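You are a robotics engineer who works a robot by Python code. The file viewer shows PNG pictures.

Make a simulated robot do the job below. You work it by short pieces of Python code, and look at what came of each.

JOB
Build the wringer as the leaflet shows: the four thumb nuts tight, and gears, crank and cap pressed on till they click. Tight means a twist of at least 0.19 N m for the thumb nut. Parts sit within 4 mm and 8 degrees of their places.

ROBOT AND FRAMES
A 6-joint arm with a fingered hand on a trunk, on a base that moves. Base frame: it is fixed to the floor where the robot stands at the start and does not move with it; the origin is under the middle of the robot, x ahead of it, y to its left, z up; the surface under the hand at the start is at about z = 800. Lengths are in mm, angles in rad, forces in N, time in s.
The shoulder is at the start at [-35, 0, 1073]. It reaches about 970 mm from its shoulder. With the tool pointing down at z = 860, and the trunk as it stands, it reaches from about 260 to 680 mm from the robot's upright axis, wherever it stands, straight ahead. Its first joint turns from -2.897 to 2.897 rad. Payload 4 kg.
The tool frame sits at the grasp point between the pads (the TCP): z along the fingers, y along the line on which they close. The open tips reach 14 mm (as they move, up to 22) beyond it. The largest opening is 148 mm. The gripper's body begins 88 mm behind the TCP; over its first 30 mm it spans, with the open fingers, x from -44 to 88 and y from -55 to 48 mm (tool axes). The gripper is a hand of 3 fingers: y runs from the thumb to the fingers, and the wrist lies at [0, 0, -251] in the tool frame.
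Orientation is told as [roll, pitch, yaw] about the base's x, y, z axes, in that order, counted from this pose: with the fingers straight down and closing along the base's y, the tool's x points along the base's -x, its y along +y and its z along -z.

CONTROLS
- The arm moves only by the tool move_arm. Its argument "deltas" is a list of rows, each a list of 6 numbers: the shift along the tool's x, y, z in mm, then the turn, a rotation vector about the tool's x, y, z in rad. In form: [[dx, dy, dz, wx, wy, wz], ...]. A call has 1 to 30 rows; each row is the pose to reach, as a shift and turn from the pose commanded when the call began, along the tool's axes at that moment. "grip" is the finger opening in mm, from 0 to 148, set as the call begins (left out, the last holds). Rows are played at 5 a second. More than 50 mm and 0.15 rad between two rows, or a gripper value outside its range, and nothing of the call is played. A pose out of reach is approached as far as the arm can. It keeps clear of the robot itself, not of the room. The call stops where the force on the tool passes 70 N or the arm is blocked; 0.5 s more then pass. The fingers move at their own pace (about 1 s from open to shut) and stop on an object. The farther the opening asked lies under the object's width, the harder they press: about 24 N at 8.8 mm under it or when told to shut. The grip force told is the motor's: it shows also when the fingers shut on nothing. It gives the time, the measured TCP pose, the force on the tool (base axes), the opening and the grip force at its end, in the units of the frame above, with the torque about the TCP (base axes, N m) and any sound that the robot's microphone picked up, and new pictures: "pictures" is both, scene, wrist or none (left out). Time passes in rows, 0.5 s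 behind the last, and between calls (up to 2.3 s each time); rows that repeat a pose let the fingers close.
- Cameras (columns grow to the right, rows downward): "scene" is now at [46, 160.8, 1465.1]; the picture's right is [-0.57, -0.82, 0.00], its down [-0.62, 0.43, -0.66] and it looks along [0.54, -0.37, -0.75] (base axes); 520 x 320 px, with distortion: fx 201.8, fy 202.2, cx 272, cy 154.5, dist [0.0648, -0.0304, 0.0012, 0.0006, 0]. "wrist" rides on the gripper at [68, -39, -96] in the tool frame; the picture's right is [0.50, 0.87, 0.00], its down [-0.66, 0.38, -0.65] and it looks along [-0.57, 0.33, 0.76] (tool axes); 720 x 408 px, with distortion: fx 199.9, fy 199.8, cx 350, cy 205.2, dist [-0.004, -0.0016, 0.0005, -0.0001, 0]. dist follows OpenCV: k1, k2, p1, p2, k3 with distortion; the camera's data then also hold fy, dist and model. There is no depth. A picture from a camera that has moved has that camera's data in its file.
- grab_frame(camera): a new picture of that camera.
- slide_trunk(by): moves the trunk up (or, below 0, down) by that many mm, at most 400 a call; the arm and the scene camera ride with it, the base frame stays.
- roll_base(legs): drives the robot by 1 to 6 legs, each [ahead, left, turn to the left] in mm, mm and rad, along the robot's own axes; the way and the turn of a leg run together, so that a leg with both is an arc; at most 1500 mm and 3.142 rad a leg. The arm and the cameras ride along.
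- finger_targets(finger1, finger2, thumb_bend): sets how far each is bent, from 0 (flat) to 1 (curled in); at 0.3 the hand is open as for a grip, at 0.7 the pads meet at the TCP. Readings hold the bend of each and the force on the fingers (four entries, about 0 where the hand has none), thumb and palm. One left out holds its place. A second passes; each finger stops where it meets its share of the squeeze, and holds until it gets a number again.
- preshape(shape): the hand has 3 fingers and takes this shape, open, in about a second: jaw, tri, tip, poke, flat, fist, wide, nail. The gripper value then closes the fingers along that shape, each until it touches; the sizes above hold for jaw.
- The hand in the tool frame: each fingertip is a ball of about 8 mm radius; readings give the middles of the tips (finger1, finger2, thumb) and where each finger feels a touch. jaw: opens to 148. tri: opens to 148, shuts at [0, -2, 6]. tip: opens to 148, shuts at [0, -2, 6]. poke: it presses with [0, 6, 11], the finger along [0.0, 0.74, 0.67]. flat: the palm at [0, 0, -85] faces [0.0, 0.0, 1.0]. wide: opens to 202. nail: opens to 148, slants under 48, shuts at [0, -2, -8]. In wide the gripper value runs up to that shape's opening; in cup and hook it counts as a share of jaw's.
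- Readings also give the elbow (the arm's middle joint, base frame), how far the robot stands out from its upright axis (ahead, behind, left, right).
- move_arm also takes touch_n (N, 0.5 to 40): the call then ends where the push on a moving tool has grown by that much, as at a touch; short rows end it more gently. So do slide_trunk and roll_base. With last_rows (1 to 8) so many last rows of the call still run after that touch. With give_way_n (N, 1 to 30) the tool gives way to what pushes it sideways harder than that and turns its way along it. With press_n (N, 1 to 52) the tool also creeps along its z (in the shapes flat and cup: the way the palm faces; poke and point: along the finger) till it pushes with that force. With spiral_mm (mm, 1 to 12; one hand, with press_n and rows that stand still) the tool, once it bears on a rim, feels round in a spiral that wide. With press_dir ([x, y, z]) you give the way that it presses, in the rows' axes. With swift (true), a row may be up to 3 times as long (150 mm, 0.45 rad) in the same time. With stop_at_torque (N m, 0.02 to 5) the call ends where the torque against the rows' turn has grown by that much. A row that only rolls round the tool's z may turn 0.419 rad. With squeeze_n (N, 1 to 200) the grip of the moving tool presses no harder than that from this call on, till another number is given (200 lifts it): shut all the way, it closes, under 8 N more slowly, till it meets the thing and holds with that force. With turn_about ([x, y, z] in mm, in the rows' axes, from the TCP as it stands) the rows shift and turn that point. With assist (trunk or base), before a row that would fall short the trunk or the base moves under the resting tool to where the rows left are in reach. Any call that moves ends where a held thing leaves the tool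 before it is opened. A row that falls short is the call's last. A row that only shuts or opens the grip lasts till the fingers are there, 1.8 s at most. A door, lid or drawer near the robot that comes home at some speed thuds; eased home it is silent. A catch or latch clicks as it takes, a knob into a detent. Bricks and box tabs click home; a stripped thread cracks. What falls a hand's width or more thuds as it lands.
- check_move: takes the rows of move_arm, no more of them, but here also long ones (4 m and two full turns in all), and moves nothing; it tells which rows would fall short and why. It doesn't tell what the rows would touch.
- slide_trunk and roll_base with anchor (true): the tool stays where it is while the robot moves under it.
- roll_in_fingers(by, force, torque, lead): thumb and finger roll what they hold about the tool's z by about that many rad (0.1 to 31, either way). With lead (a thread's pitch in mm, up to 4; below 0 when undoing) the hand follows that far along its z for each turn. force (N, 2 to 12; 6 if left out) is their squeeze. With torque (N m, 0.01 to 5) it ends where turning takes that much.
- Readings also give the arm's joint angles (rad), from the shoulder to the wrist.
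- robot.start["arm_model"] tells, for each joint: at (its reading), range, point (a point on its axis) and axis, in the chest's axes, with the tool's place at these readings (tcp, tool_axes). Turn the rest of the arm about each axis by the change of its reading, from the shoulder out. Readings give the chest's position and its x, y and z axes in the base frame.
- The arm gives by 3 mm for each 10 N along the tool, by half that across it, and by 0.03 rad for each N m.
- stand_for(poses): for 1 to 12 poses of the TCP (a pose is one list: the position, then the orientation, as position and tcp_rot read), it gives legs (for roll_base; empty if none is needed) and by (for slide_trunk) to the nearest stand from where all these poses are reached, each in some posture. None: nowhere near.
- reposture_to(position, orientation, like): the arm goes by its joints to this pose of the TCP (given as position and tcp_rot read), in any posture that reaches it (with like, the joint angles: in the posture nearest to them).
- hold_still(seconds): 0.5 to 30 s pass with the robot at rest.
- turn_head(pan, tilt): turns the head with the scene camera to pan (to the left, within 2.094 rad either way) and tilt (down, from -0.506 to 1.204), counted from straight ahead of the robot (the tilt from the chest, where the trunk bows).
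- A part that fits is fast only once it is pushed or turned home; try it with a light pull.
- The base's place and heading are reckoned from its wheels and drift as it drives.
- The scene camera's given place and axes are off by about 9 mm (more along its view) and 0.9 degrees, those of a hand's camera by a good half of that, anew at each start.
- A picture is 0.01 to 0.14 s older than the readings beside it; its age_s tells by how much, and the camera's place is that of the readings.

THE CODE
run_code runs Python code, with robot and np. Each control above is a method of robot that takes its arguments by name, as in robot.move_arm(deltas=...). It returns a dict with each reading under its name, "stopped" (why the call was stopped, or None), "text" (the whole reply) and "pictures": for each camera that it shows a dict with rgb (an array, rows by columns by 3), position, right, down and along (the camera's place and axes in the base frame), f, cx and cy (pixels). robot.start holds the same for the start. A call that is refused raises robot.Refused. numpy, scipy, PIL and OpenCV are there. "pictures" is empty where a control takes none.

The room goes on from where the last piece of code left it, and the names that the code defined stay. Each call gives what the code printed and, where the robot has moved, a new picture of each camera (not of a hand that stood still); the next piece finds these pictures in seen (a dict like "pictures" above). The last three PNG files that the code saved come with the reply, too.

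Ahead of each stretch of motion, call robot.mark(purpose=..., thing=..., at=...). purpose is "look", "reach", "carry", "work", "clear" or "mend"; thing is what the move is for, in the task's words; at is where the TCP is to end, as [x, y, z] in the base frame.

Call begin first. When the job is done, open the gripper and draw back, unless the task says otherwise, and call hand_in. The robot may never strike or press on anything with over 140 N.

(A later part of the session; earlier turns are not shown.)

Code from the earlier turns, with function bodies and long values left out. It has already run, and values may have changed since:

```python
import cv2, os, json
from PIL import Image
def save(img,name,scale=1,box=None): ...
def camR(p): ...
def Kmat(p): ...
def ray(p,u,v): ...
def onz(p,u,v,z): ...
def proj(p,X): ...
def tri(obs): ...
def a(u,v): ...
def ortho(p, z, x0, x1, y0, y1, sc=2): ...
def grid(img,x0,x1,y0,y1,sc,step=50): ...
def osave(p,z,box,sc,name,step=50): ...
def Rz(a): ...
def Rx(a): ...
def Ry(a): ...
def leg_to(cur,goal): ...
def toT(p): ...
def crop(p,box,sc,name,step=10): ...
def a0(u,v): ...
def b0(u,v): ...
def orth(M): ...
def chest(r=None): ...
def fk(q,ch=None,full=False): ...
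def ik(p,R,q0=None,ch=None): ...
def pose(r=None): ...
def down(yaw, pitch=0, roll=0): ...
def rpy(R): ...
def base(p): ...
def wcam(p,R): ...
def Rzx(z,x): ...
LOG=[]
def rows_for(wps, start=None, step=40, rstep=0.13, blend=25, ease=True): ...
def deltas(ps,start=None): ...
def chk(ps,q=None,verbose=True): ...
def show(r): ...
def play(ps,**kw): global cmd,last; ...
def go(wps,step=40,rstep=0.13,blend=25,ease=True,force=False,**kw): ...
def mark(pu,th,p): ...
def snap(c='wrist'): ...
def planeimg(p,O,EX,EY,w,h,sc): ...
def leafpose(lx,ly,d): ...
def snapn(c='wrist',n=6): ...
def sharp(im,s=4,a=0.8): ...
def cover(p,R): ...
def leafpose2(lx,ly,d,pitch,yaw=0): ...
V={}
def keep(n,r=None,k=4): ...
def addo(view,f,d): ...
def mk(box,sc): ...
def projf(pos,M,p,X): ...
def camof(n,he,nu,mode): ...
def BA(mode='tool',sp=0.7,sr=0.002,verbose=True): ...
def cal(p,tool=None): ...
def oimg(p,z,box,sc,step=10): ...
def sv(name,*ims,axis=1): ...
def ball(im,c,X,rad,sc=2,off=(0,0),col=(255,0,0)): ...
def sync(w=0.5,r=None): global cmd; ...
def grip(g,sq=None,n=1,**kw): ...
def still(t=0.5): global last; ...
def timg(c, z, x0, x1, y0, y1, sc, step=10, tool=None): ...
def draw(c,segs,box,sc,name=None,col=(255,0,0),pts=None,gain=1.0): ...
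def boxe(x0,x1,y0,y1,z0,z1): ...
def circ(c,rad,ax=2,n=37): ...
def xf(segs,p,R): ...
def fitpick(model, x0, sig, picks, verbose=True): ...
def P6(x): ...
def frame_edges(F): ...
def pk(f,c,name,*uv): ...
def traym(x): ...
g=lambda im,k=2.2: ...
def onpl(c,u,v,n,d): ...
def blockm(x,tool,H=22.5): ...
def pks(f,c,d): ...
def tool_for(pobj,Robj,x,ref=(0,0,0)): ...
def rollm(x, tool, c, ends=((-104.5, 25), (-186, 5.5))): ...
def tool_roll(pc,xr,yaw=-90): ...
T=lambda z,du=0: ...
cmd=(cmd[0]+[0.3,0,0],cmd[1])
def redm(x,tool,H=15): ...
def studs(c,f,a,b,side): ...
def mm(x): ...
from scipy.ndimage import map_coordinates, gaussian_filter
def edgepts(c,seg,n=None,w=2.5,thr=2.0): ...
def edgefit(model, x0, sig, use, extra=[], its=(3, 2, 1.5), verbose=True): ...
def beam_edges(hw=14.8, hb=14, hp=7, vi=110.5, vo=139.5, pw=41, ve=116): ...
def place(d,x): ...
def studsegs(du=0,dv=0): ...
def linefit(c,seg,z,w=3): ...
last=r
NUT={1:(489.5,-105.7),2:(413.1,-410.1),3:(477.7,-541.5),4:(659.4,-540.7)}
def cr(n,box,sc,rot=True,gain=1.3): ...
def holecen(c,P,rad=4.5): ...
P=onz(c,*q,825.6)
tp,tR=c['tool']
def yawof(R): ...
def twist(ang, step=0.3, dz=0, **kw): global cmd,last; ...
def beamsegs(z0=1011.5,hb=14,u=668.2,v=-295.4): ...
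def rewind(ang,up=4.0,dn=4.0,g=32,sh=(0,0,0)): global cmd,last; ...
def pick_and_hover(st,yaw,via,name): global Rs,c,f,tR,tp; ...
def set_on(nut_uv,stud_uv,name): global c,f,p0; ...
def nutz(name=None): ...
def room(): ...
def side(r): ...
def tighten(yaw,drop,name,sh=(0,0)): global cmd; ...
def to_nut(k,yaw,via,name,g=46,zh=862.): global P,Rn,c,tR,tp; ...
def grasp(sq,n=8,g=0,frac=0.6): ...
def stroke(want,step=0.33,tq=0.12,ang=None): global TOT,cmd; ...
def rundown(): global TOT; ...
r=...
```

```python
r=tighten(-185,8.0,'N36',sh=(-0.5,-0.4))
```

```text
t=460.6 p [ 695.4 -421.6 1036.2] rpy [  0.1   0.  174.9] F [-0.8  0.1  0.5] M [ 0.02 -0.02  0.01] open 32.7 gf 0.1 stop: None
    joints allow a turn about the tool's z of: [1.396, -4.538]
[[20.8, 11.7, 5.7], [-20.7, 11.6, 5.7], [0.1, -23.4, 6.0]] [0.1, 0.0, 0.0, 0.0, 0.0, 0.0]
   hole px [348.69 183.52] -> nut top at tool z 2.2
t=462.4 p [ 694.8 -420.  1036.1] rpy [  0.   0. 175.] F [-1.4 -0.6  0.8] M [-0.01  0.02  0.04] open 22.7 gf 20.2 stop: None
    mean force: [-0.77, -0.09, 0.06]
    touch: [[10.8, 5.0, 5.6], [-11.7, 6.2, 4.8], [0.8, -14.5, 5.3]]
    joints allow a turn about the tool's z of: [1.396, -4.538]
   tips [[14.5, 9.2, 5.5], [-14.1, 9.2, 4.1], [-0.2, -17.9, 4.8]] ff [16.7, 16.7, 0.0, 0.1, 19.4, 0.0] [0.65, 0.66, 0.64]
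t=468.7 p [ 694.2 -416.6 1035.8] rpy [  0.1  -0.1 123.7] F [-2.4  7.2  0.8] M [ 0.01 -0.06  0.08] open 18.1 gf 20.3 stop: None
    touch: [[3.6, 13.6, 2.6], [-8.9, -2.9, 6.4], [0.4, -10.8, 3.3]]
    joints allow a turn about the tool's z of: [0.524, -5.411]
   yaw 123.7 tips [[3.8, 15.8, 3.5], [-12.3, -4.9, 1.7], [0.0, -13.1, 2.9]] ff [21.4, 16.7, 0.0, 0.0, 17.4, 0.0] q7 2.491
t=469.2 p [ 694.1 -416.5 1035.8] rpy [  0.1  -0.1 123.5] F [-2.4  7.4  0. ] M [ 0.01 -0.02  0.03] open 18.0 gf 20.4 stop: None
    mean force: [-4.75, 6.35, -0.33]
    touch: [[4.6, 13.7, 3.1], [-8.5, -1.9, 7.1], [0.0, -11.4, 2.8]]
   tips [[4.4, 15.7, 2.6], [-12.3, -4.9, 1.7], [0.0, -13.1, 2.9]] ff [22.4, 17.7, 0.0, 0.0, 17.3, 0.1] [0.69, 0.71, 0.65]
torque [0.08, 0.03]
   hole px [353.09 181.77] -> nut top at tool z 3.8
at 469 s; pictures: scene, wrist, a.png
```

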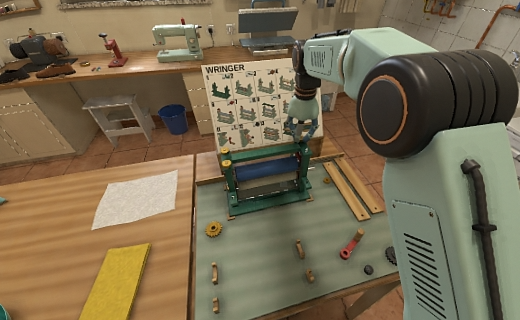

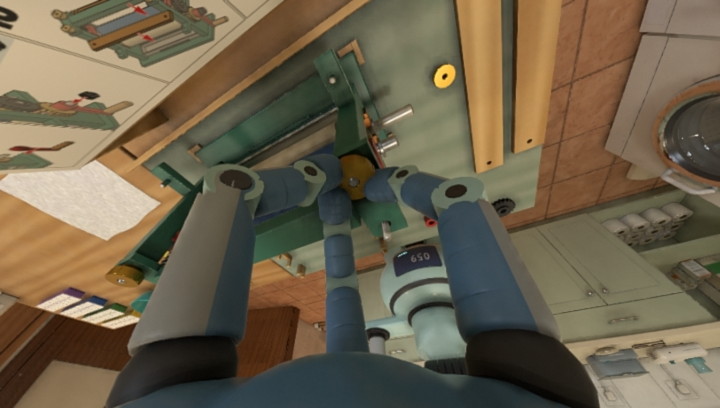

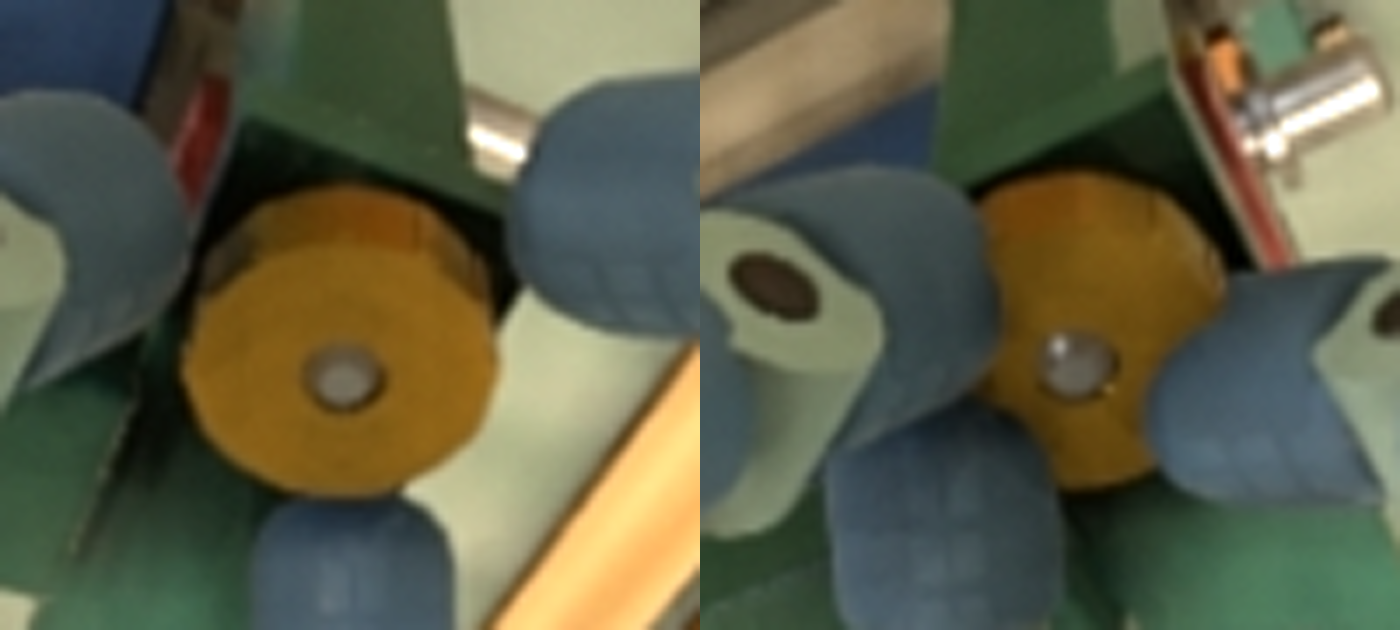

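```python
mark('mend','thumb nut',cmd[0])
pc,Rc=cmd;Rt=down(-168)
ps=[(pc,Rc),(pc,Rc),(pc+[0,0,.5],Rc)]+rows_for([(pc+[0,0.5,1.0],Rt)],(pc+[0,0,.5],Rc),40,.14,ease=False)
r=play(ps,grip=32,squeeze_n=10);print(r['fingertips'],r['finger forces'])
nutz('N37')
sv('a.png',*[cv2.resize(np.clip(V[n]['rgb'][165:200,332:367]*1.8,0,255).astype(np.uint8),None,fx=9,fy=9,interpolation=cv2.INTER_CUBIC) for n in ('N15','N25','N26','N36','N37')])
```

```text
t=473.8 p [ 695.3 -420.8 1037.5] rpy [   0.2   -0.1 -168.3] F [-1.3  0.1 -0.5] M [-0.03  0.01 -0.01] open 32.4 gf 0.0 stop: None
    joints allow a turn about the tool's z of: [1.571, -4.189]
[[21.0, 12.2, 5.9], [-21.7, 11.4, 5.7], [0.6, -24.0, 6.6]] [0.0, 0.0, 0.0, 0.0, 0.0, 0.0]
   hole px [349.35 183.48] -> nut top at tool z 2.2
at 474 s; pictures: scene, wrist, a.png
```

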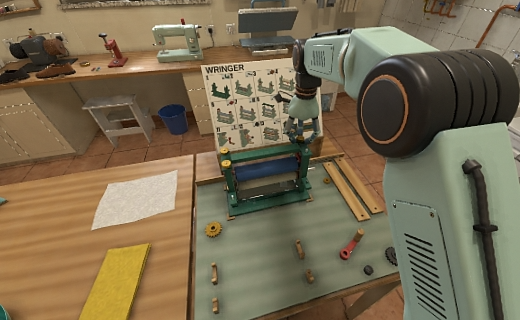

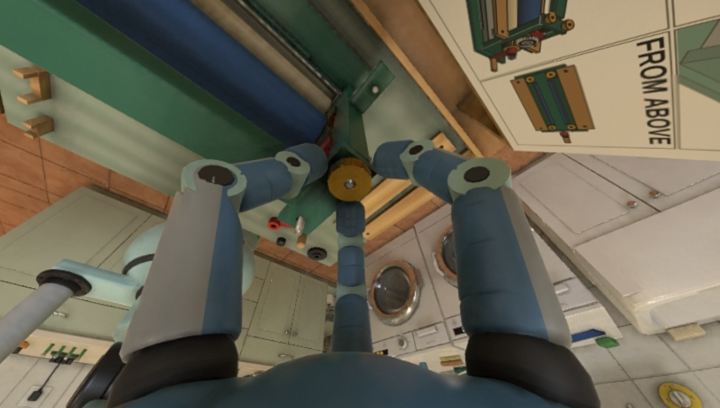

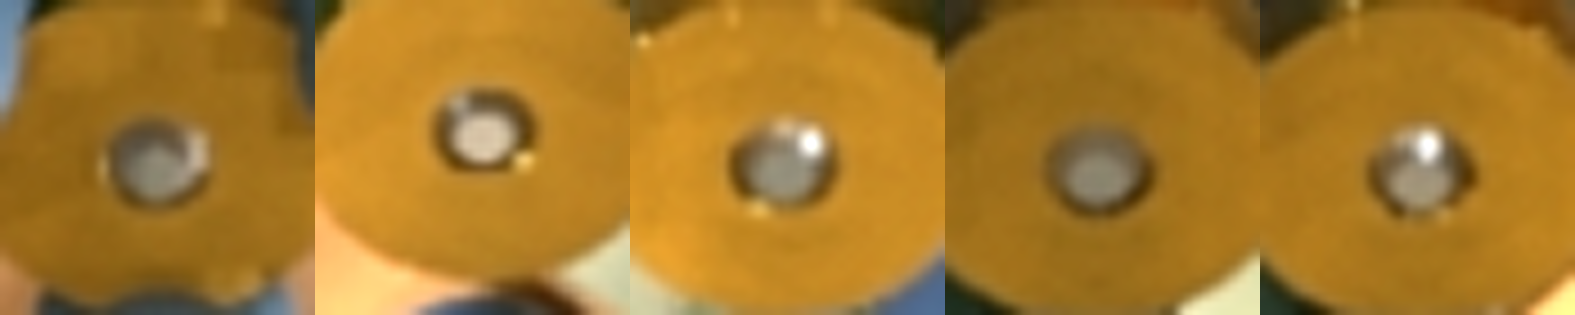

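```python
mark('work','thumb nut',cmd[0])
r=grip(0,14,n=3)
r=twist(0.4,0.07,stop_at_torque=0.27)
print(r['moment'])
c=cal(keep('N38'));f=crop(c,(300,130,400,220),8,'a.png')
```

```text
t=475.8 p [ 695.2 -421.  1037.3] rpy [   0.1   -0.1 -168.4] F [-0.7  0.3 -0.2] M [0.03 0.   0.02] open 22.6 gf 14.4 stop: None
    mean force: [-0.24, -0.17, 0.11]
    touch: [[11.1, 6.3, 5.1], [-10.9, 5.7, 4.9], [0.9, -12.9, 4.8]]
    joints allow a turn about the tool's z of: [1.571, -4.189]
   tips [[15.4, 7.3, 4.5], [-16.1, 9.1, 5.7], [-0.2, -17.9, 5.5]] ff [11.4, 11.7, 0.1, 0.0, 11.7, 0.1] [0.65, 0.65, 0.64]
t=477.5 p [ 697.1 -419.5 1037.6] rpy [ -0.2  -0.2 169.3] F [0.4 0.8 1. ] M [0.05 0.02 0.13] open 21.6 gf 14.1 stop: None
    touch: [[10.9, 3.5, 5.5], [-12.3, 7.1, 5.7], [0.3, -11.9, 4.6]]
    joints allow a turn about the tool's z of: [1.222, -4.712]
   yaw 169.3 tips [[15.7, 6.0, 5.1], [-16.9, 9.7, 5.7], [-0.4, -17.8, 4.8]] ff [13.2, 14.0, 0.0, 0.0, 10.6, 0.0] q7 1.689
[0.04, 0.03, 0.13]
N38 cam in tool [ 66.8 -39.  -94.9] tips [[15.7, 6.0, 5.1], [-16.9, 9.7, 5.7], [-0.4, -17.8, 4.8]] [0.66, 0.64, 0.64]
at 477 s; pictures: scene, wrist, a.png
```

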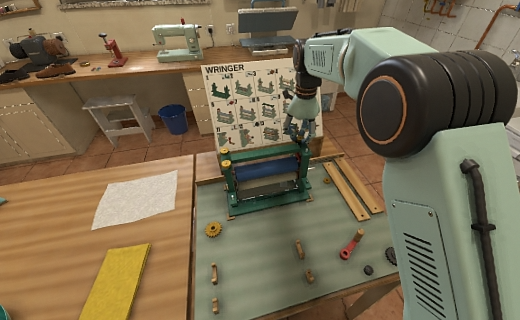

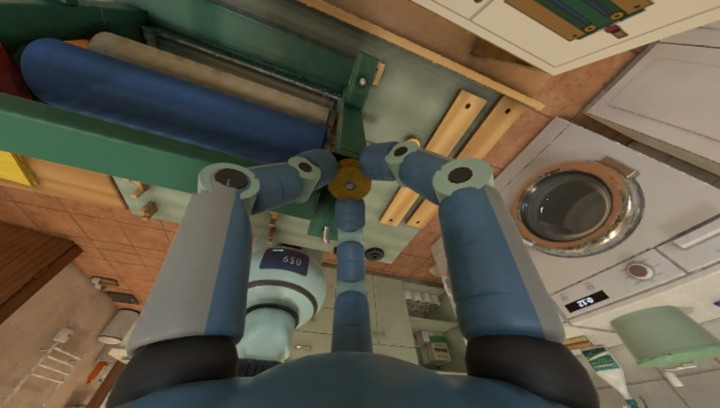

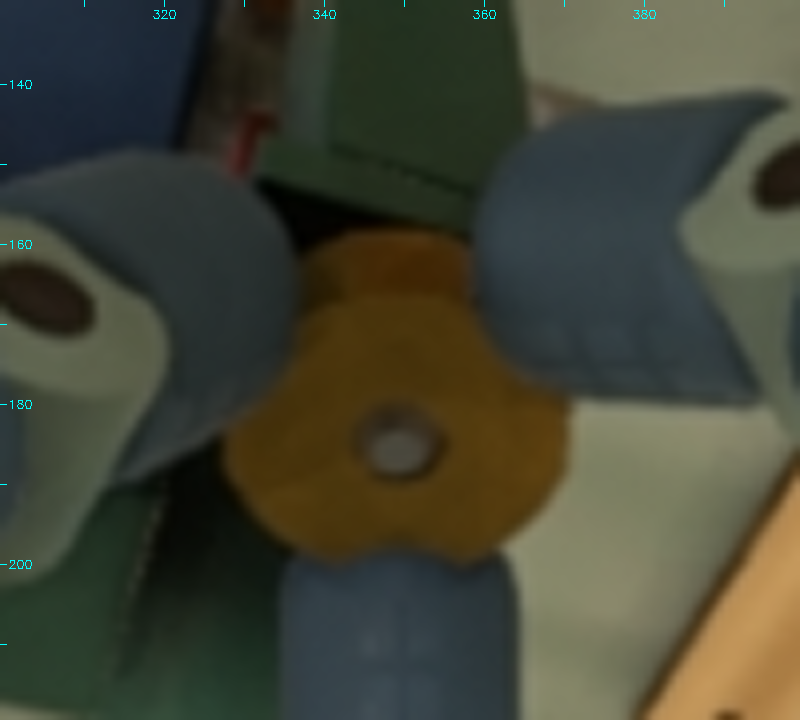

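```python
r=twist(0.55,0.05,stop_at_torque=0.15,squeeze_n=18)
m=[r['moment'][2]];r=still(0.5);m.append(r['moment'][2]);print(m)
c=cal(keep('N39'));f=crop(c,(300,130,400,220),8,'a.png')
```

```text
t=482.0 p [ 696.  -419.5 1039.1] rpy [  0.1  -0.1 137.8] F [-1.2  0.7  0.5] M [-0.02 -0.    0.14] open 21.7 gf 17.7 stop: None
    touch: [[9.1, 8.9, 5.0], [-11.8, 4.5, 4.7], [-0.2, -12.6, 5.5]]
    joints allow a turn about the tool's z of: [0.698, -5.236]
   yaw 137.8 tips [[11.8, 10.0, 4.9], [-16.8, 7.2, 5.8], [-0.4, -17.8, 4.8]] ff [17.7, 16.0, 0.0, 0.1, 16.4, 0.0] q7 2.241
t=482.5 p [ 695.8 -419.5 1039.1] rpy [  0.1  -0.1 137.6] F [-1.7  0.9 -0.4] M [-0.03  0.01  0.08] open 21.7 gf 18.0 stop: None
    mean force: [-1.49, 0.13, 0.06]
    touch: [[9.9, 7.6, 5.0], [-12.0, 4.5, 4.5], [-0.1, -12.1, 4.9]]
   tips [[13.4, 11.5, 5.1], [-16.2, 6.6, 5.2], [-0.4, -17.8, 4.8]] ff [18.2, 15.7, 0.0, 0.0, 16.5, 0.1] [0.65, 0.65, 0.64]
[0.14, 0.08]
N39 cam in tool [ 67.7 -38.  -94.4] tips [[13.4, 11.5, 5.1], [-16.2, 6.6, 5.2], [-0.4, -17.8, 4.8]] [0.65, 0.65, 0.64]
at 483 s; pictures: scene, wrist, a.png
```

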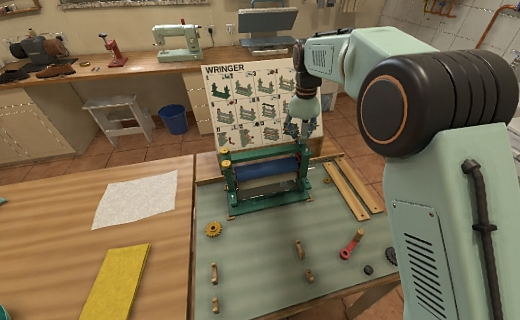

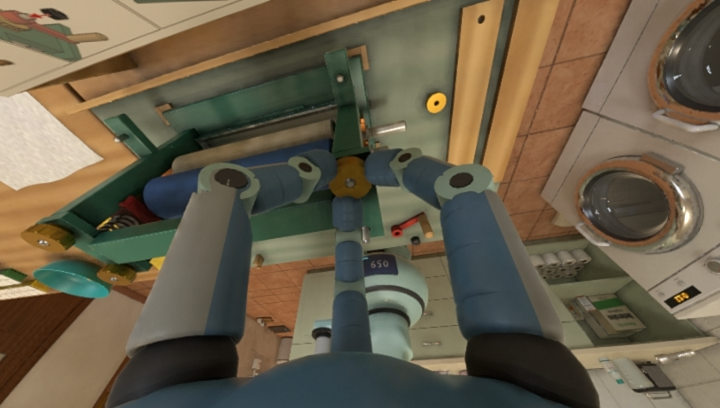

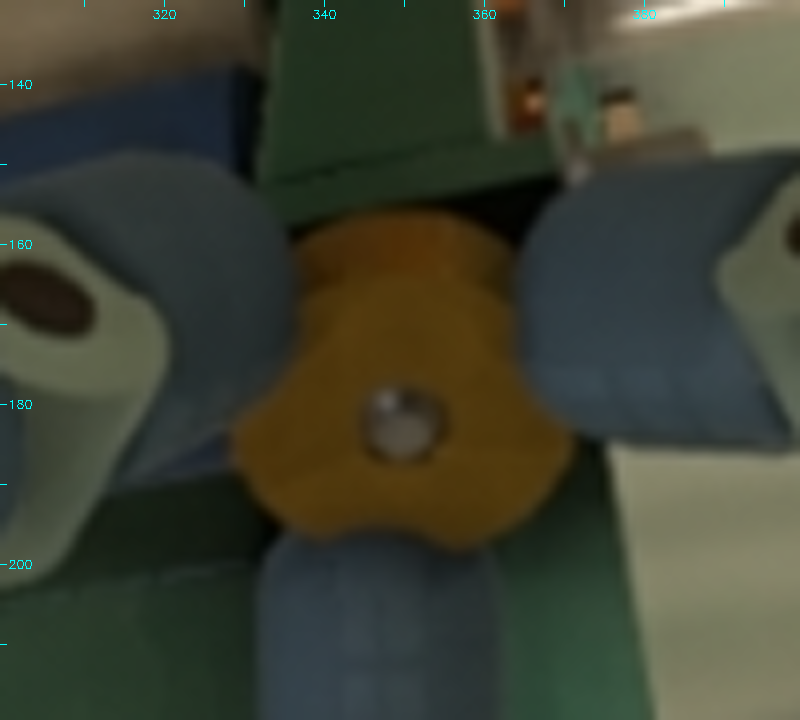

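```python
print(set(l.split(':')[0] for r_ in LOG for l in r_['text'].split('\n')))
print([ (r_['time'],l) for r_ in LOG for l in r_['text'].split('\n') if any(k in l.lower() for k in('sound','crack','click','thud'))])
def z_(n,box=(322,135,382,200),sc=6.5,g=2.4): return cv2.resize(np.clip(V[n]['rgb'][box[1]:box[3],box[0]:box[2]]*g,0,255).astype(np.uint8),None,fx=sc,fy=sc,interpolation=cv2.INTER_CUBIC)
sv('a.png',np.concatenate([z_(n) for n in('N13','Nx','N36b','N39')],1),np.concatenate([z_(n) for n in('N36','N37','N38','N26b')],1),axis=0)
```

```text
{'stopped in row 13', 'robot x, y, heading', 'stands out', 'position', 'fingertips', 'head pan, tilt', 'stopped in row 8', 'elbow', 'grip_force', "joints allow a turn about the tool's z of", 'time', 'stopped in row 19', 'chest position', 'joint angles', 'stopped in row 4', 'bend', 'mean force', 'stopped in row 2', 'stopped in row 20', 'stopped in row 12', 'tcp_rot', 'touch', 'stopped in row 9', 'moment', 'stopped in row 11', 'opening', 'chest axes', 'stopped in row 21', 'trunk travel left (down, up)', 'the tool went since the first touch', 'stopped in row 7', 'stopped in row 6', 'finger forces', 'shape', 'contact_force'}
[]
at 483 s; pictures: a.png
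```

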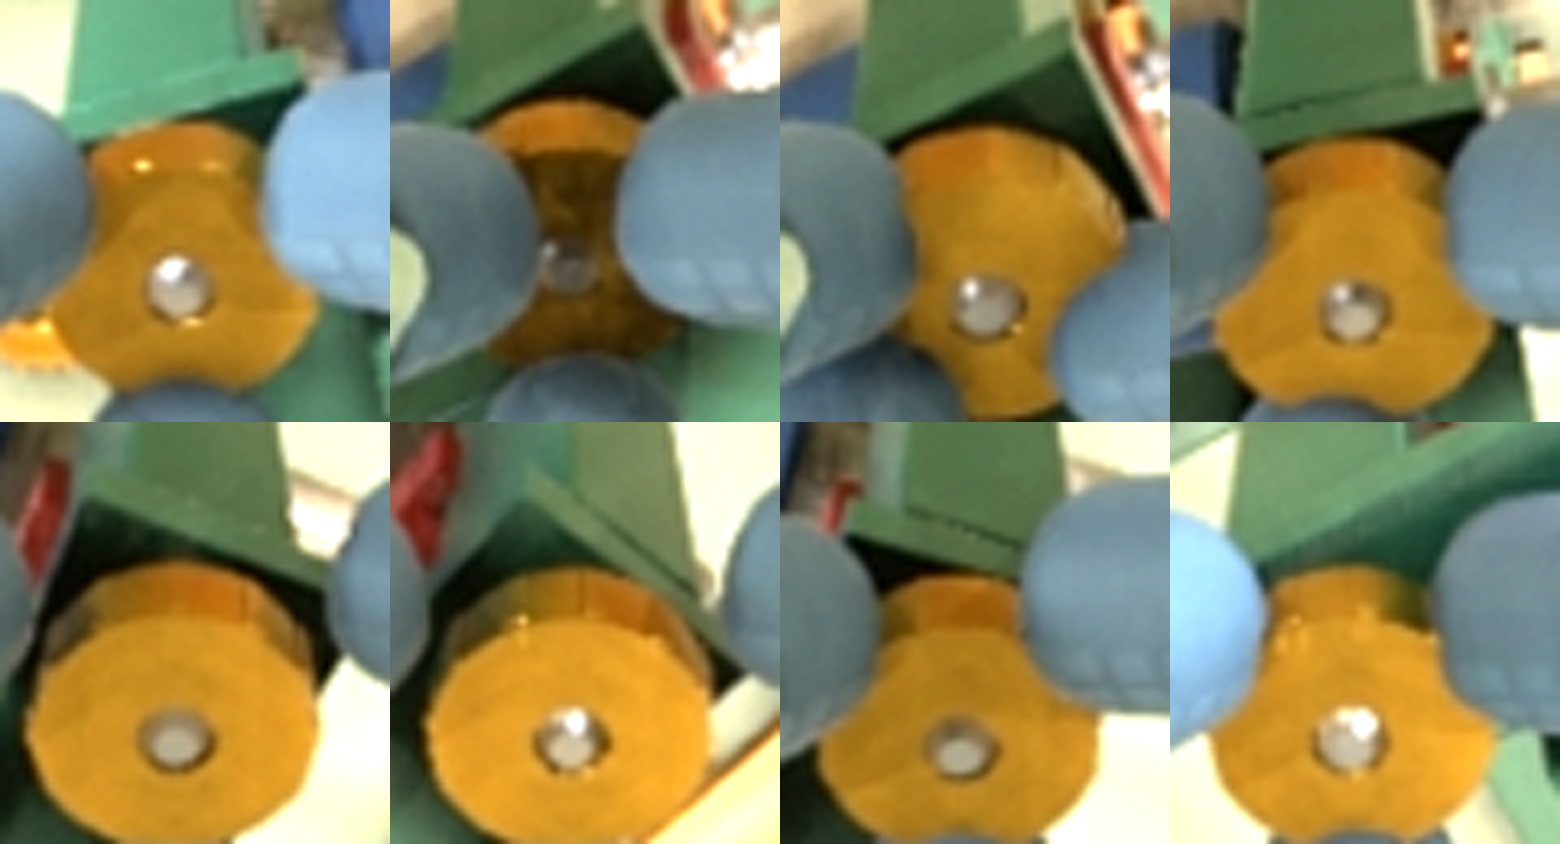

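```python
def lowstroke(yaw,ang,dz=0,sq=14,tq=0.26,sh=(0,0)):
    pc,Rc=cmd;Rt=down(yaw);s_=np.r_[sh,dz]
    ps=[(pc,Rc),(pc,Rc)]+rows_for([(pc+s_,Rt)],(pc,Rc),40,.145,ease=False)
    r=play(ps,grip=32);print(r['fingertips'],r['finger forces']);nutz('Ny')
    r=grip(0,sq,n=3)
    r=twist(ang,0.07,stop_at_torque=tq);m=[r['moment'][2]];r=still(0.5);m.append(r['moment'][2]);print('torque',m);nutz('Nz')
    sv('a.png',z_('Ny',sc=10),z_('Nz',sc=10));return r
r=lowstroke(-167,1.15,dz=-0.7,sh=(-0.5,0))
```

```text
t=485.4 p [ 695.7 -419.4 1036.5] rpy [   0.1   -0.1 -166.9] F [-0.2  0.5 -0.6] M [-0.01  0.    0.01] open 32.6 gf 0.0 stop: None
    joints allow a turn about the tool's z of: [1.745, -4.189]
[[19.9, 11.5, 6.3], [-19.2, 11.9, 5.9], [0.8, -23.6, 5.2]] [0.0, 0.0, 0.1, 0.0, 0.1, 0.0]
   hole px [348.39 183.53] -> nut top at tool z 2.1
t=486.8 p [ 695.5 -419.5 1036. ] rpy [   0.1   -0.2 -167.1] F [-0.5 -0.2  0. ] M [0.01 0.02 0.01] open 22.9 gf 9.9 stop: None
    mean force: [-0.25, -0.24, 0.46]
    touch: [[10.3, 5.9, 5.4], [-11.4, 5.8, 6.0], [0.3, -13.2, 5.2]]
    joints allow a turn about the tool's z of: [1.745, -4.189]
   tips [[14.9, 8.4, 5.0], [-14.7, 9.2, 6.0], [0.1, -19.0, 4.4]] ff [8.2, 8.9, 0.0, 0.0, 8.0, 0.0] [0.65, 0.65, 0.63]
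t=492.4 p [ 694.1 -419.6 1037.2] rpy [  0.   -0.1 127.5] F [-0.1  1.4  0. ] M [-0.05  0.01  0.24] open 22.8 gf 13.7 stop: None
    touch: [[10.6, 7.5, 5.1], [-10.8, 7.1, 5.9], [1.0, -11.8, 4.6]]
    joints allow a turn about the tool's z of: [0.524, -5.411]
   yaw 127.5 tips [[14.9, 9.6, 5.8], [-14.6, 10.0, 4.4], [0.2, -17.9, 4.1]] ff [15.1, 12.4, 0.0, 0.1, 12.9, 0.0] q7 2.419
t=492.9 p [ 694.1 -419.6 1037.2] rpy [  0.    0.  127.3] F [ 0.2  0.4 -0.6] M [-0.01  0.    0.22] open 22.8 gf 13.6 stop: None
    mean force: [0.17, 0.15, 0.45]
    touch: [[11.5, 7.7, 5.3], [-11.1, 7.7, 5.2], [1.4, -12.4, 5.1]]
   tips [[14.9, 9.6, 5.8], [-14.6, 10.0, 4.4], [0.2, -17.9, 4.1]] ff [15.1, 12.4, 0.0, 0.0, 12.9, 0.0] [0.65, 0.65, 0.64]
torque [0.24, 0.22]
   hole px [350.28 183.57] -> nut top at tool z 2.1
at 493 s; pictures: scene, wrist, a.png
```

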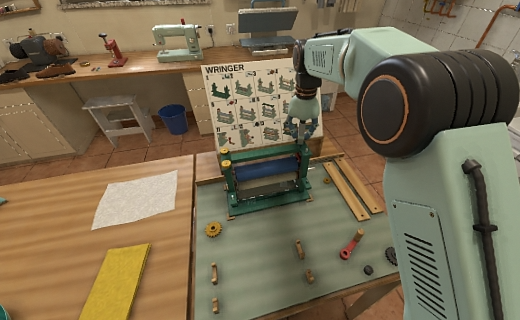

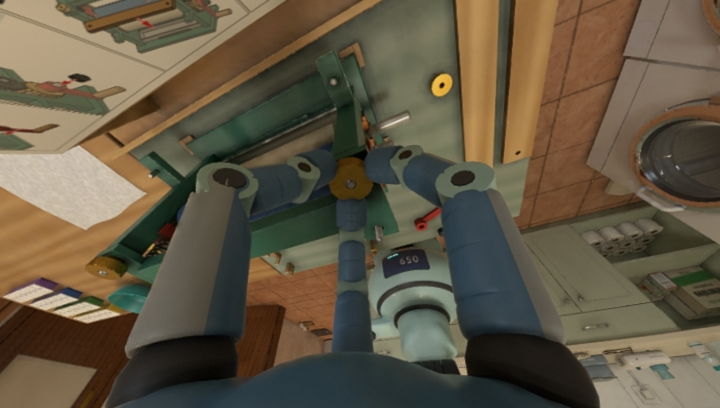

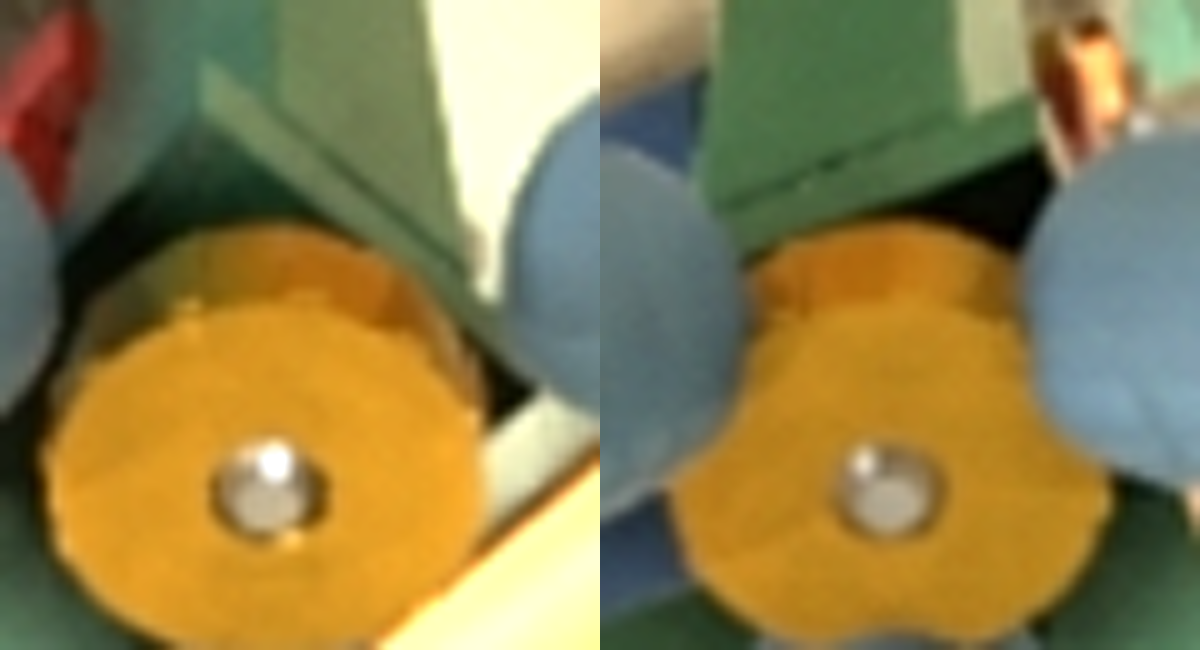

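```python
r=lowstroke(-180,0.9,sq=17,tq=0.28)
```

```text
t=495.7 p [ 694.  -419.7 1037.4] rpy [  0.1   0.1 179.9] F [ 0.5 -0.7  0.2] M [-0.03  0.02  0.  ] open 30.9 gf 0.0 stop: None
    joints allow a turn about the tool's z of: [1.396, -4.363]
[[19.6, 11.8, 6.7], [-21.0, 11.9, 6.3], [-0.2, -24.8, 5.9]] [0.0, 0.0, 0.0, 0.1, 0.1, 0.0]
   hole px [349.52 183.98] -> nut top at tool z 1.7
t=497.3 p [ 695.5 -419.5 1037.1] rpy [  0.    0.1 179.6] F [3.5 1.8 1.1] M [ 0.02 -0.01 -0.06] open 22.2 gf 16.8 stop: None
    mean force: [0.21, 1.02, -0.18]
    touch: [[11.3, 6.1, 5.4], [-11.5, 6.8, 5.5], [-1.6, -11.7, 4.6]]
    joints allow a turn about the tool's z of: [1.396, -4.363]
   tips [[16.1, 8.9, 4.9], [-17.5, 8.8, 4.8], [0.1, -16.4, 5.0]] ff [14.8, 13.8, 0.0, 0.0, 16.0, 0.1] [0.65, 0.65, 0.64]
t=500.6 p [ 695.3 -420.8 1037.1] rpy [  0.1   0.1 142.4] F [-3.7 -0.7  1.5] M [ 0.04 -0.    0.14] open 20.5 gf 17.1 stop: stopped in row 11: the torque grew by the amount asked; the commanded pose is now the measured one
    touch: [[-3.1, 10.6, 3.8], [-11.4, 6.8, 5.0], [0.6, -13.4, 6.2]]
    joints allow a turn about the tool's z of: [0.698, -5.061]
    stopped in row 11: the torque grew by the amount asked; the commanded pose is now the measured one
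   yaw 142.4 tips [[-3.6, 16.5, -1.2], [-14.7, 10.5, 5.1], [-0.5, -18.7, 5.9]] ff [6.8, 17.4, 0.0, 0.0, 19.9, 0.1] q7 2.159
t=501.1 p [ 693.9 -418.3 1039.9] rpy [  0.1   0.2 142.4] F [-1.   5.5  5.2] M [0.04 0.06 0.01] open 16.7 gf 17.5 stop: None
    mean force: [-3.28, 3.23, 3.02]
    touch: [[-4.3, 14.1, 8.1], [-6.5, -9.6, 3.8], [-1.7, -11.7, 3.7]]
   tips [[-2.6, 17.0, -0.7], [-10.6, -11.6, -2.6], [-0.5, -13.5, 3.6]] ff [19.7, 16.5, 0.0, 0.1, 15.1, 0.0] [0.72, 0.74, 0.66]
torque [0.14, 0.01]
   hole px [351.67 181.93] -> nut top at tool z 3.7
at 501 s; pictures: scene, wrist, a.png
```

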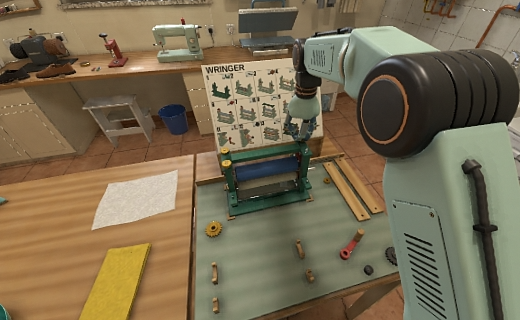

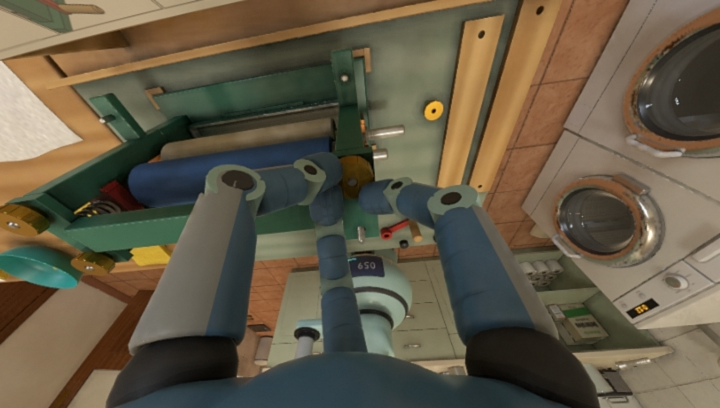

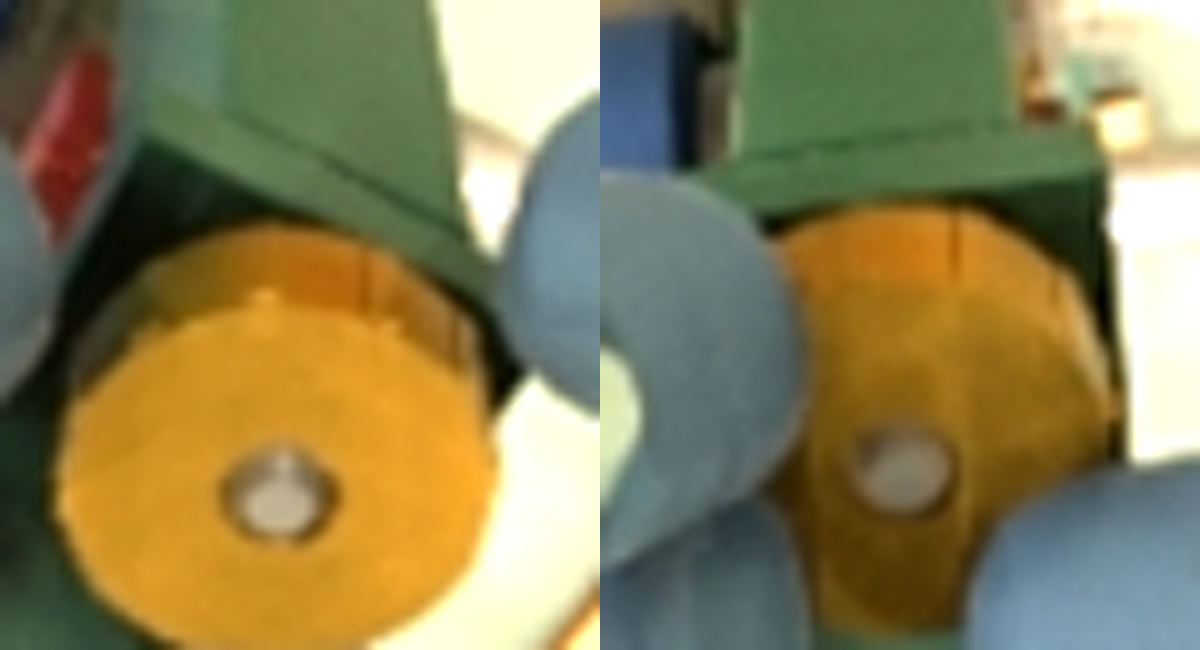

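```python
mark('mend','thumb nut',cmd[0])
pc,Rc=cmd
r=play([(pc,Rc)]*2,grip=32);print(r['fingertips'],r['finger forces'])
keep('K1',k=8);z,q=nutz()
def unwrap(n,cen=None,ztop=None):
    c=cal(V[n]);tp,tR=c['tool']
    if cen is None:
        q=V[n].get('q');cen=onz(c,*q,tp[2]-V[n]['z'])
    A=np.radians(np.arange(0,360,.25));out=[]
    rows=[(rr,0) for rr in np.arange(9,13.4,.1)]+[(13.4,-d) for d in np.arange(0,9,.1)]
    for rr,dz in rows:
        Pp=cen+np.c_[rr*np.cos(A),rr*np.sin(A),np.full(len(A),dz)];q=proj(c,Pp)
        out.append(np.stack([map_coordinates(c['rgb'][...,k].astype(float),[q[:,1],q[:,0]],order=3) for k in range(3)],1))
    im=np.clip(np.array(out)*2.2,0,255).astype(np.uint8).copy()
    for a_ in range(0,360,30): cv2.line(im,(a_*4,0),(a_*4,8),(0,255,255),1);cv2.putText(im,str(a_),(a_*4+2,18),0,.4,(0,255,255),1)
    cv2.putText(im,n,(700,120),0,.6,(255,255,255),1)
    return np.roll(im,720,1)
V['K1']['q']=q;V['K1']['z']=z
def setq(n,q,z): V[n]['q']=np.array(q);V[n]['z']=z
for n,q_,z2 in [('N36',(348.69,183.52),2.2),('N37',(349.35,183.48),2.2),('Ny',(349.52,183.98),1.7)]:
    setq(n,q_,z2)
print([('tool' in V[n]) for n in('N36','N37','Ny')])
for n,(p_,y_) in {'N36':((695.4,-421.6,1036.2),174.9),'N37':((695.3,-420.8,1037.5),-168.3),'Ny':((694,-419.7,1037.4),179.9)}.items(): V[n]['tool']=(np.array(p_),down(y_))
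sv('a.png',*[unwrap(n) for n in('N36','N37','Ny','K1')],axis=0)
sv('b.png',z_('K1',sc=12,g=2))
```

```text
t=504.5 p [ 695.  -417.1 1038.2] rpy [  0.1   0.2 142.3] F [0.3 0.5 0. ] M [ 0.01  0.05 -0.02] open 32.4 gf 0.1 stop: None
    mean force: [0.07, 0.3, 0.19]
    joints allow a turn about the tool's z of: [0.698, -5.061]
[[20.6, 12.3, 6.2], [-20.7, 11.4, 4.7], [-0.2, -24.0, 6.5]] [0.0, 0.0, 0.0, 0.0, 0.0, 0.1]
K1 cam in tool [ 68.6 -38.4 -97.4] tips [[20.6, 12.3, 6.2], [-20.7, 11.4, 4.7], [-0.2, -24.0, 6.5]] [0.61, 0.62, 0.61]
   hole px [353.63 181.03] -> nut top at tool z 4.5
[False, False, False]
at 504 s; pictures: scene, wrist, a.png, b.png
```

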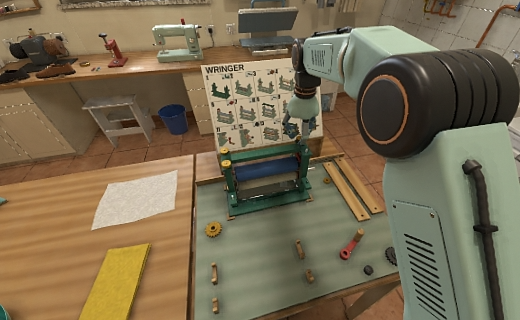

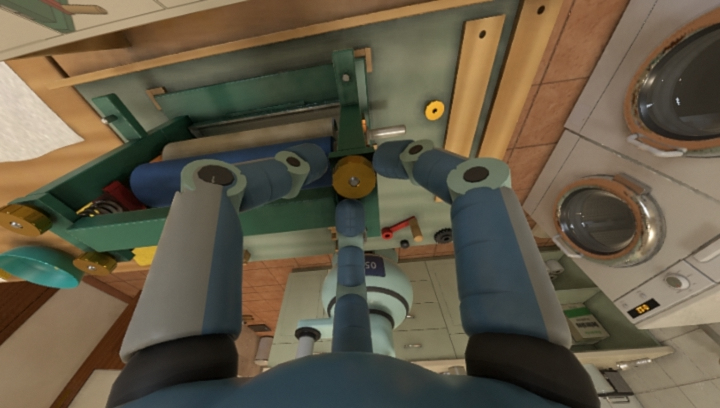

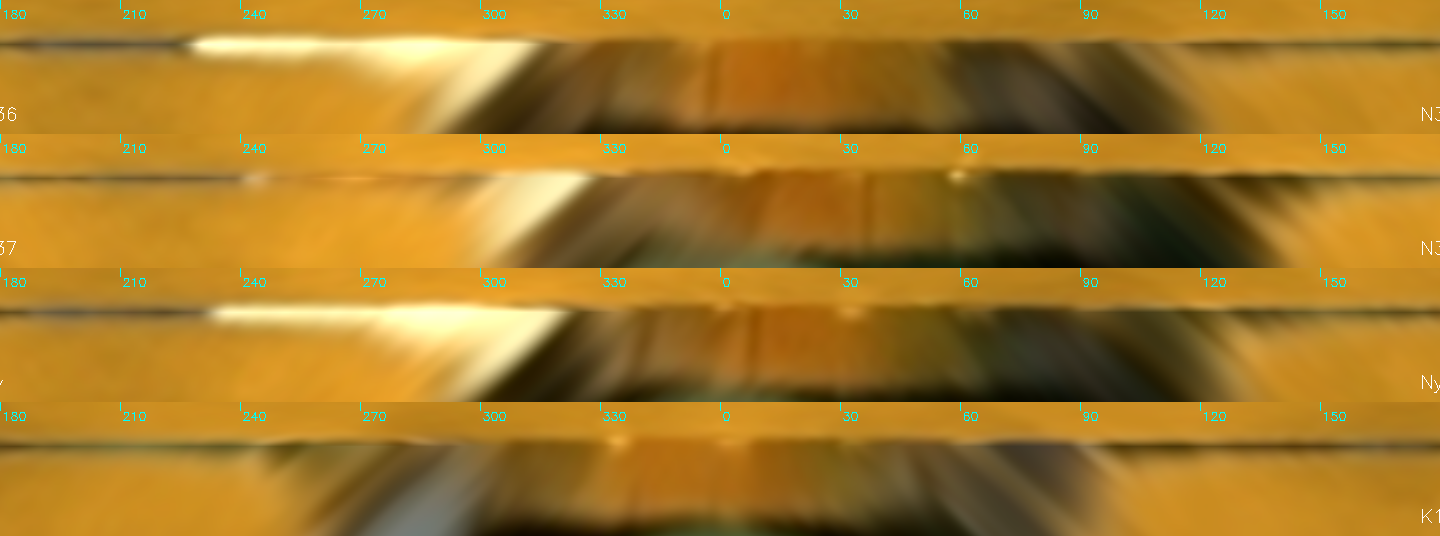

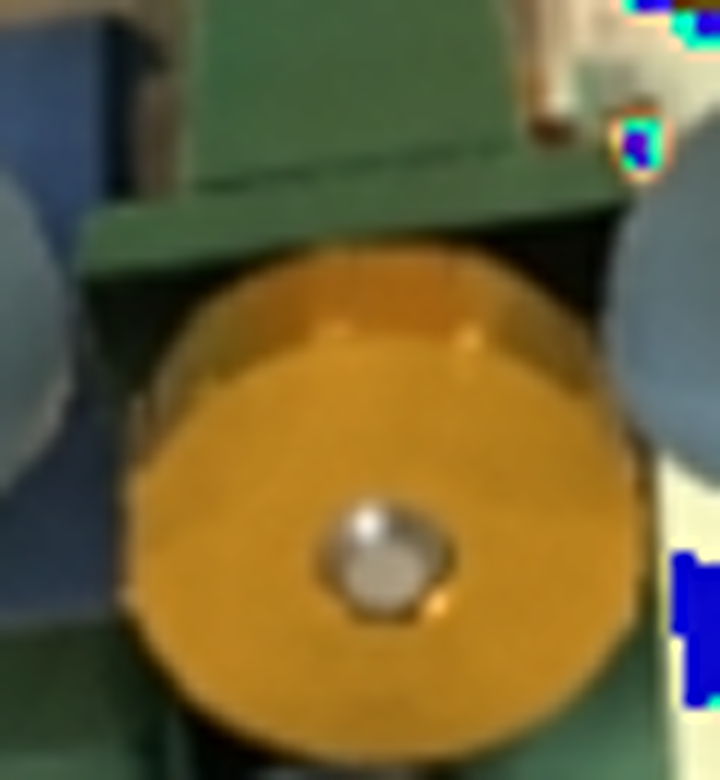

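```python
def z_(n,box=(322,135,382,200),sc=6.5,g=2.4): return cv2.resize(np.clip(V[n]['rgb'][box[1]:box[3],box[0]:box[2]]*float(g),0,255).astype(np.uint8),None,fx=sc,fy=sc,interpolation=cv2.INTER_CUBIC)
NUT[4]=(659.0,-540.7)
to_nut(4,-47,[(np.array([672,-500,1085.]),down(-150)),(np.array([659,-541,1030.]),down(-90))],'N40',g=36,zh=874.)
Image.fromarray(oimg(c,820.5,(600,720,-600,-460),6,10)).save('b.png')
Image.fromarray(oimg(c,896.5,(620,700,-530,-440),8,10)).save('c.png')
```

```text
t=505.6 p [ 696.3 -420.7 1056.9] rpy [  0.1   0.2 142.3] F [0.3 0.4 0.2] M [-0.03 -0.01  0.01] open 36.6 gf 0.0 stop: None
    joints allow a turn about the tool's z of: [0.698, -5.061]
rows 24 ik err 0.0 margins [2.58 1.42 1.02 2.8  0.57 0.85] qend [ 0.27  0.64  0.    1.43  0.06  0.92 -1.06]
t=510.9 p [ 659.4 -540.7  874.6] rpy [ -0.1  -0.3 -47.1] F [-0.1  0.9  0. ] M [ 0.04 -0.01  0.01] open 36.6 gf 0.1 stop: None
    joints allow a turn about the tool's z of: [4.014, -1.92]
N40 cam in tool [ 68.4 -38.3 -94.6] tips [[21.1, 13.0, 6.0], [-22.7, 12.5, 6.7], [0.1, -26.4, 5.7]] [0.6, 0.6, 0.6]
[ 657.377 -540.469  825.6  ] [ -2.044   0.254 -49.   ]
at 511 s; pictures: scene, wrist, a.png, b.png, c.png
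```

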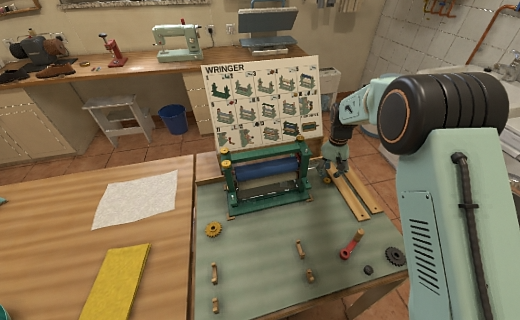

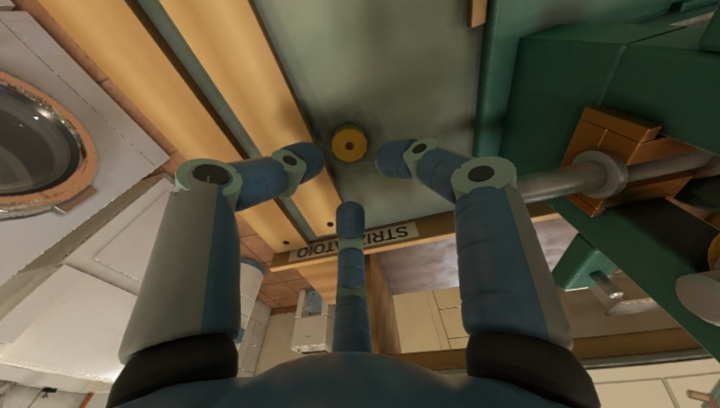

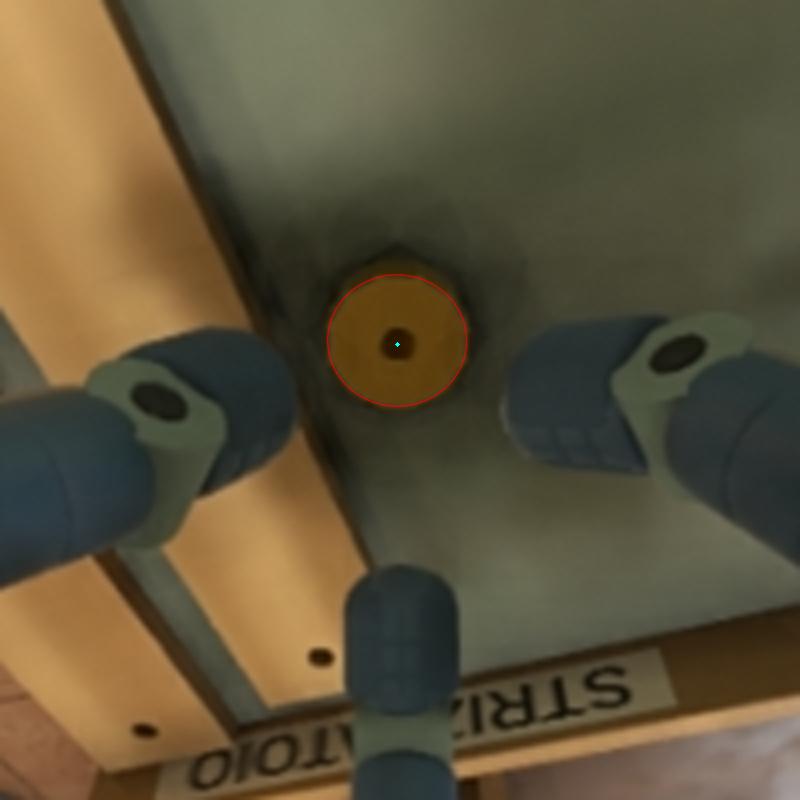

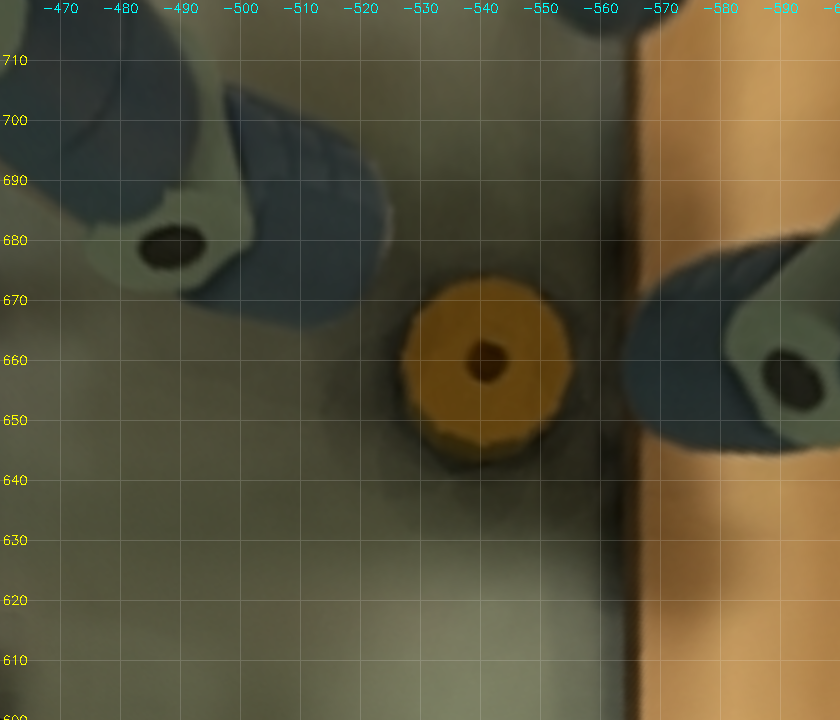

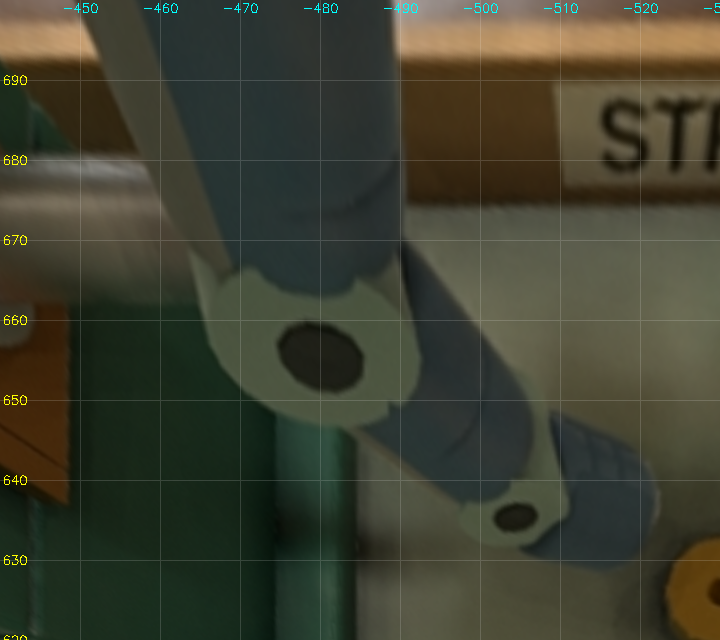

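```python
Rn=down(-49);d=P-tp;pg=cmd[0]+[d[0],d[1]+0.3,829.6-tp[2]]
r=go([(pg+[0,0,34],Rn),(pg,Rn)],step=12,blend=5,ease=False,touch_n=3)
print(r['fingertips'],r['finger forces'])
if not r['stopped']:
    r=grip(16,11,n=4)
c=cal(keep('N41'));f=crop(c,(290,110,410,230),7,'a.png')
```

```text
rows 4 ik err 0.0 margins [2.59 1.36 1.12 2.8  1.12 1.97] qend [ 0.27  0.7   0.    1.45  0.06  0.83 -1.03]
t=513.0 p [ 658.  -539.9  829.5] rpy [ -0.2  -0.2 -49.2] F [-0.1  0.4  0.5] M [0.   0.01 0.01] open 36.6 gf 0.0 stop: None
    joints allow a turn about the tool's z of: [4.014, -1.92]
[[21.1, 13.0, 6.0], [-22.7, 12.5, 6.7], [0.1, -26.4, 5.7]] [0.1, 0.0, 0.0, 0.0, 0.1, 0.0]
t=514.6 p [ 658.  -540.   829.4] rpy [ -0.2  -0.3 -49.2] F [-0.9  0.2 -0.9] M [ 0.   -0.03 -0.02] open 21.3 gf 7.9 stop: None
    mean force: [-0.05, -0.06, 0.22]
    touch: [[10.8, 7.0, 6.2], [-11.5, 6.1, 6.3], [-0.7, -11.5, 5.9]]
    joints allow a turn about the tool's z of: [4.014, -1.92]
   tips [[15.5, 8.2, 6.5], [-15.1, 9.0, 5.2], [0.2, -17.6, 6.0]] ff [6.6, 6.9, 0.0, 0.0, 6.6, 0.0] [0.64, 0.65, 0.65]
N41 cam in tool [ 68.2 -40.4 -94.6] tips [[15.5, 8.2, 6.5], [-15.1, 9.0, 5.2], [0.2, -17.6, 6.0]] [0.64, 0.65, 0.65]
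at 515 s; pictures: scene, wrist, a.png
```

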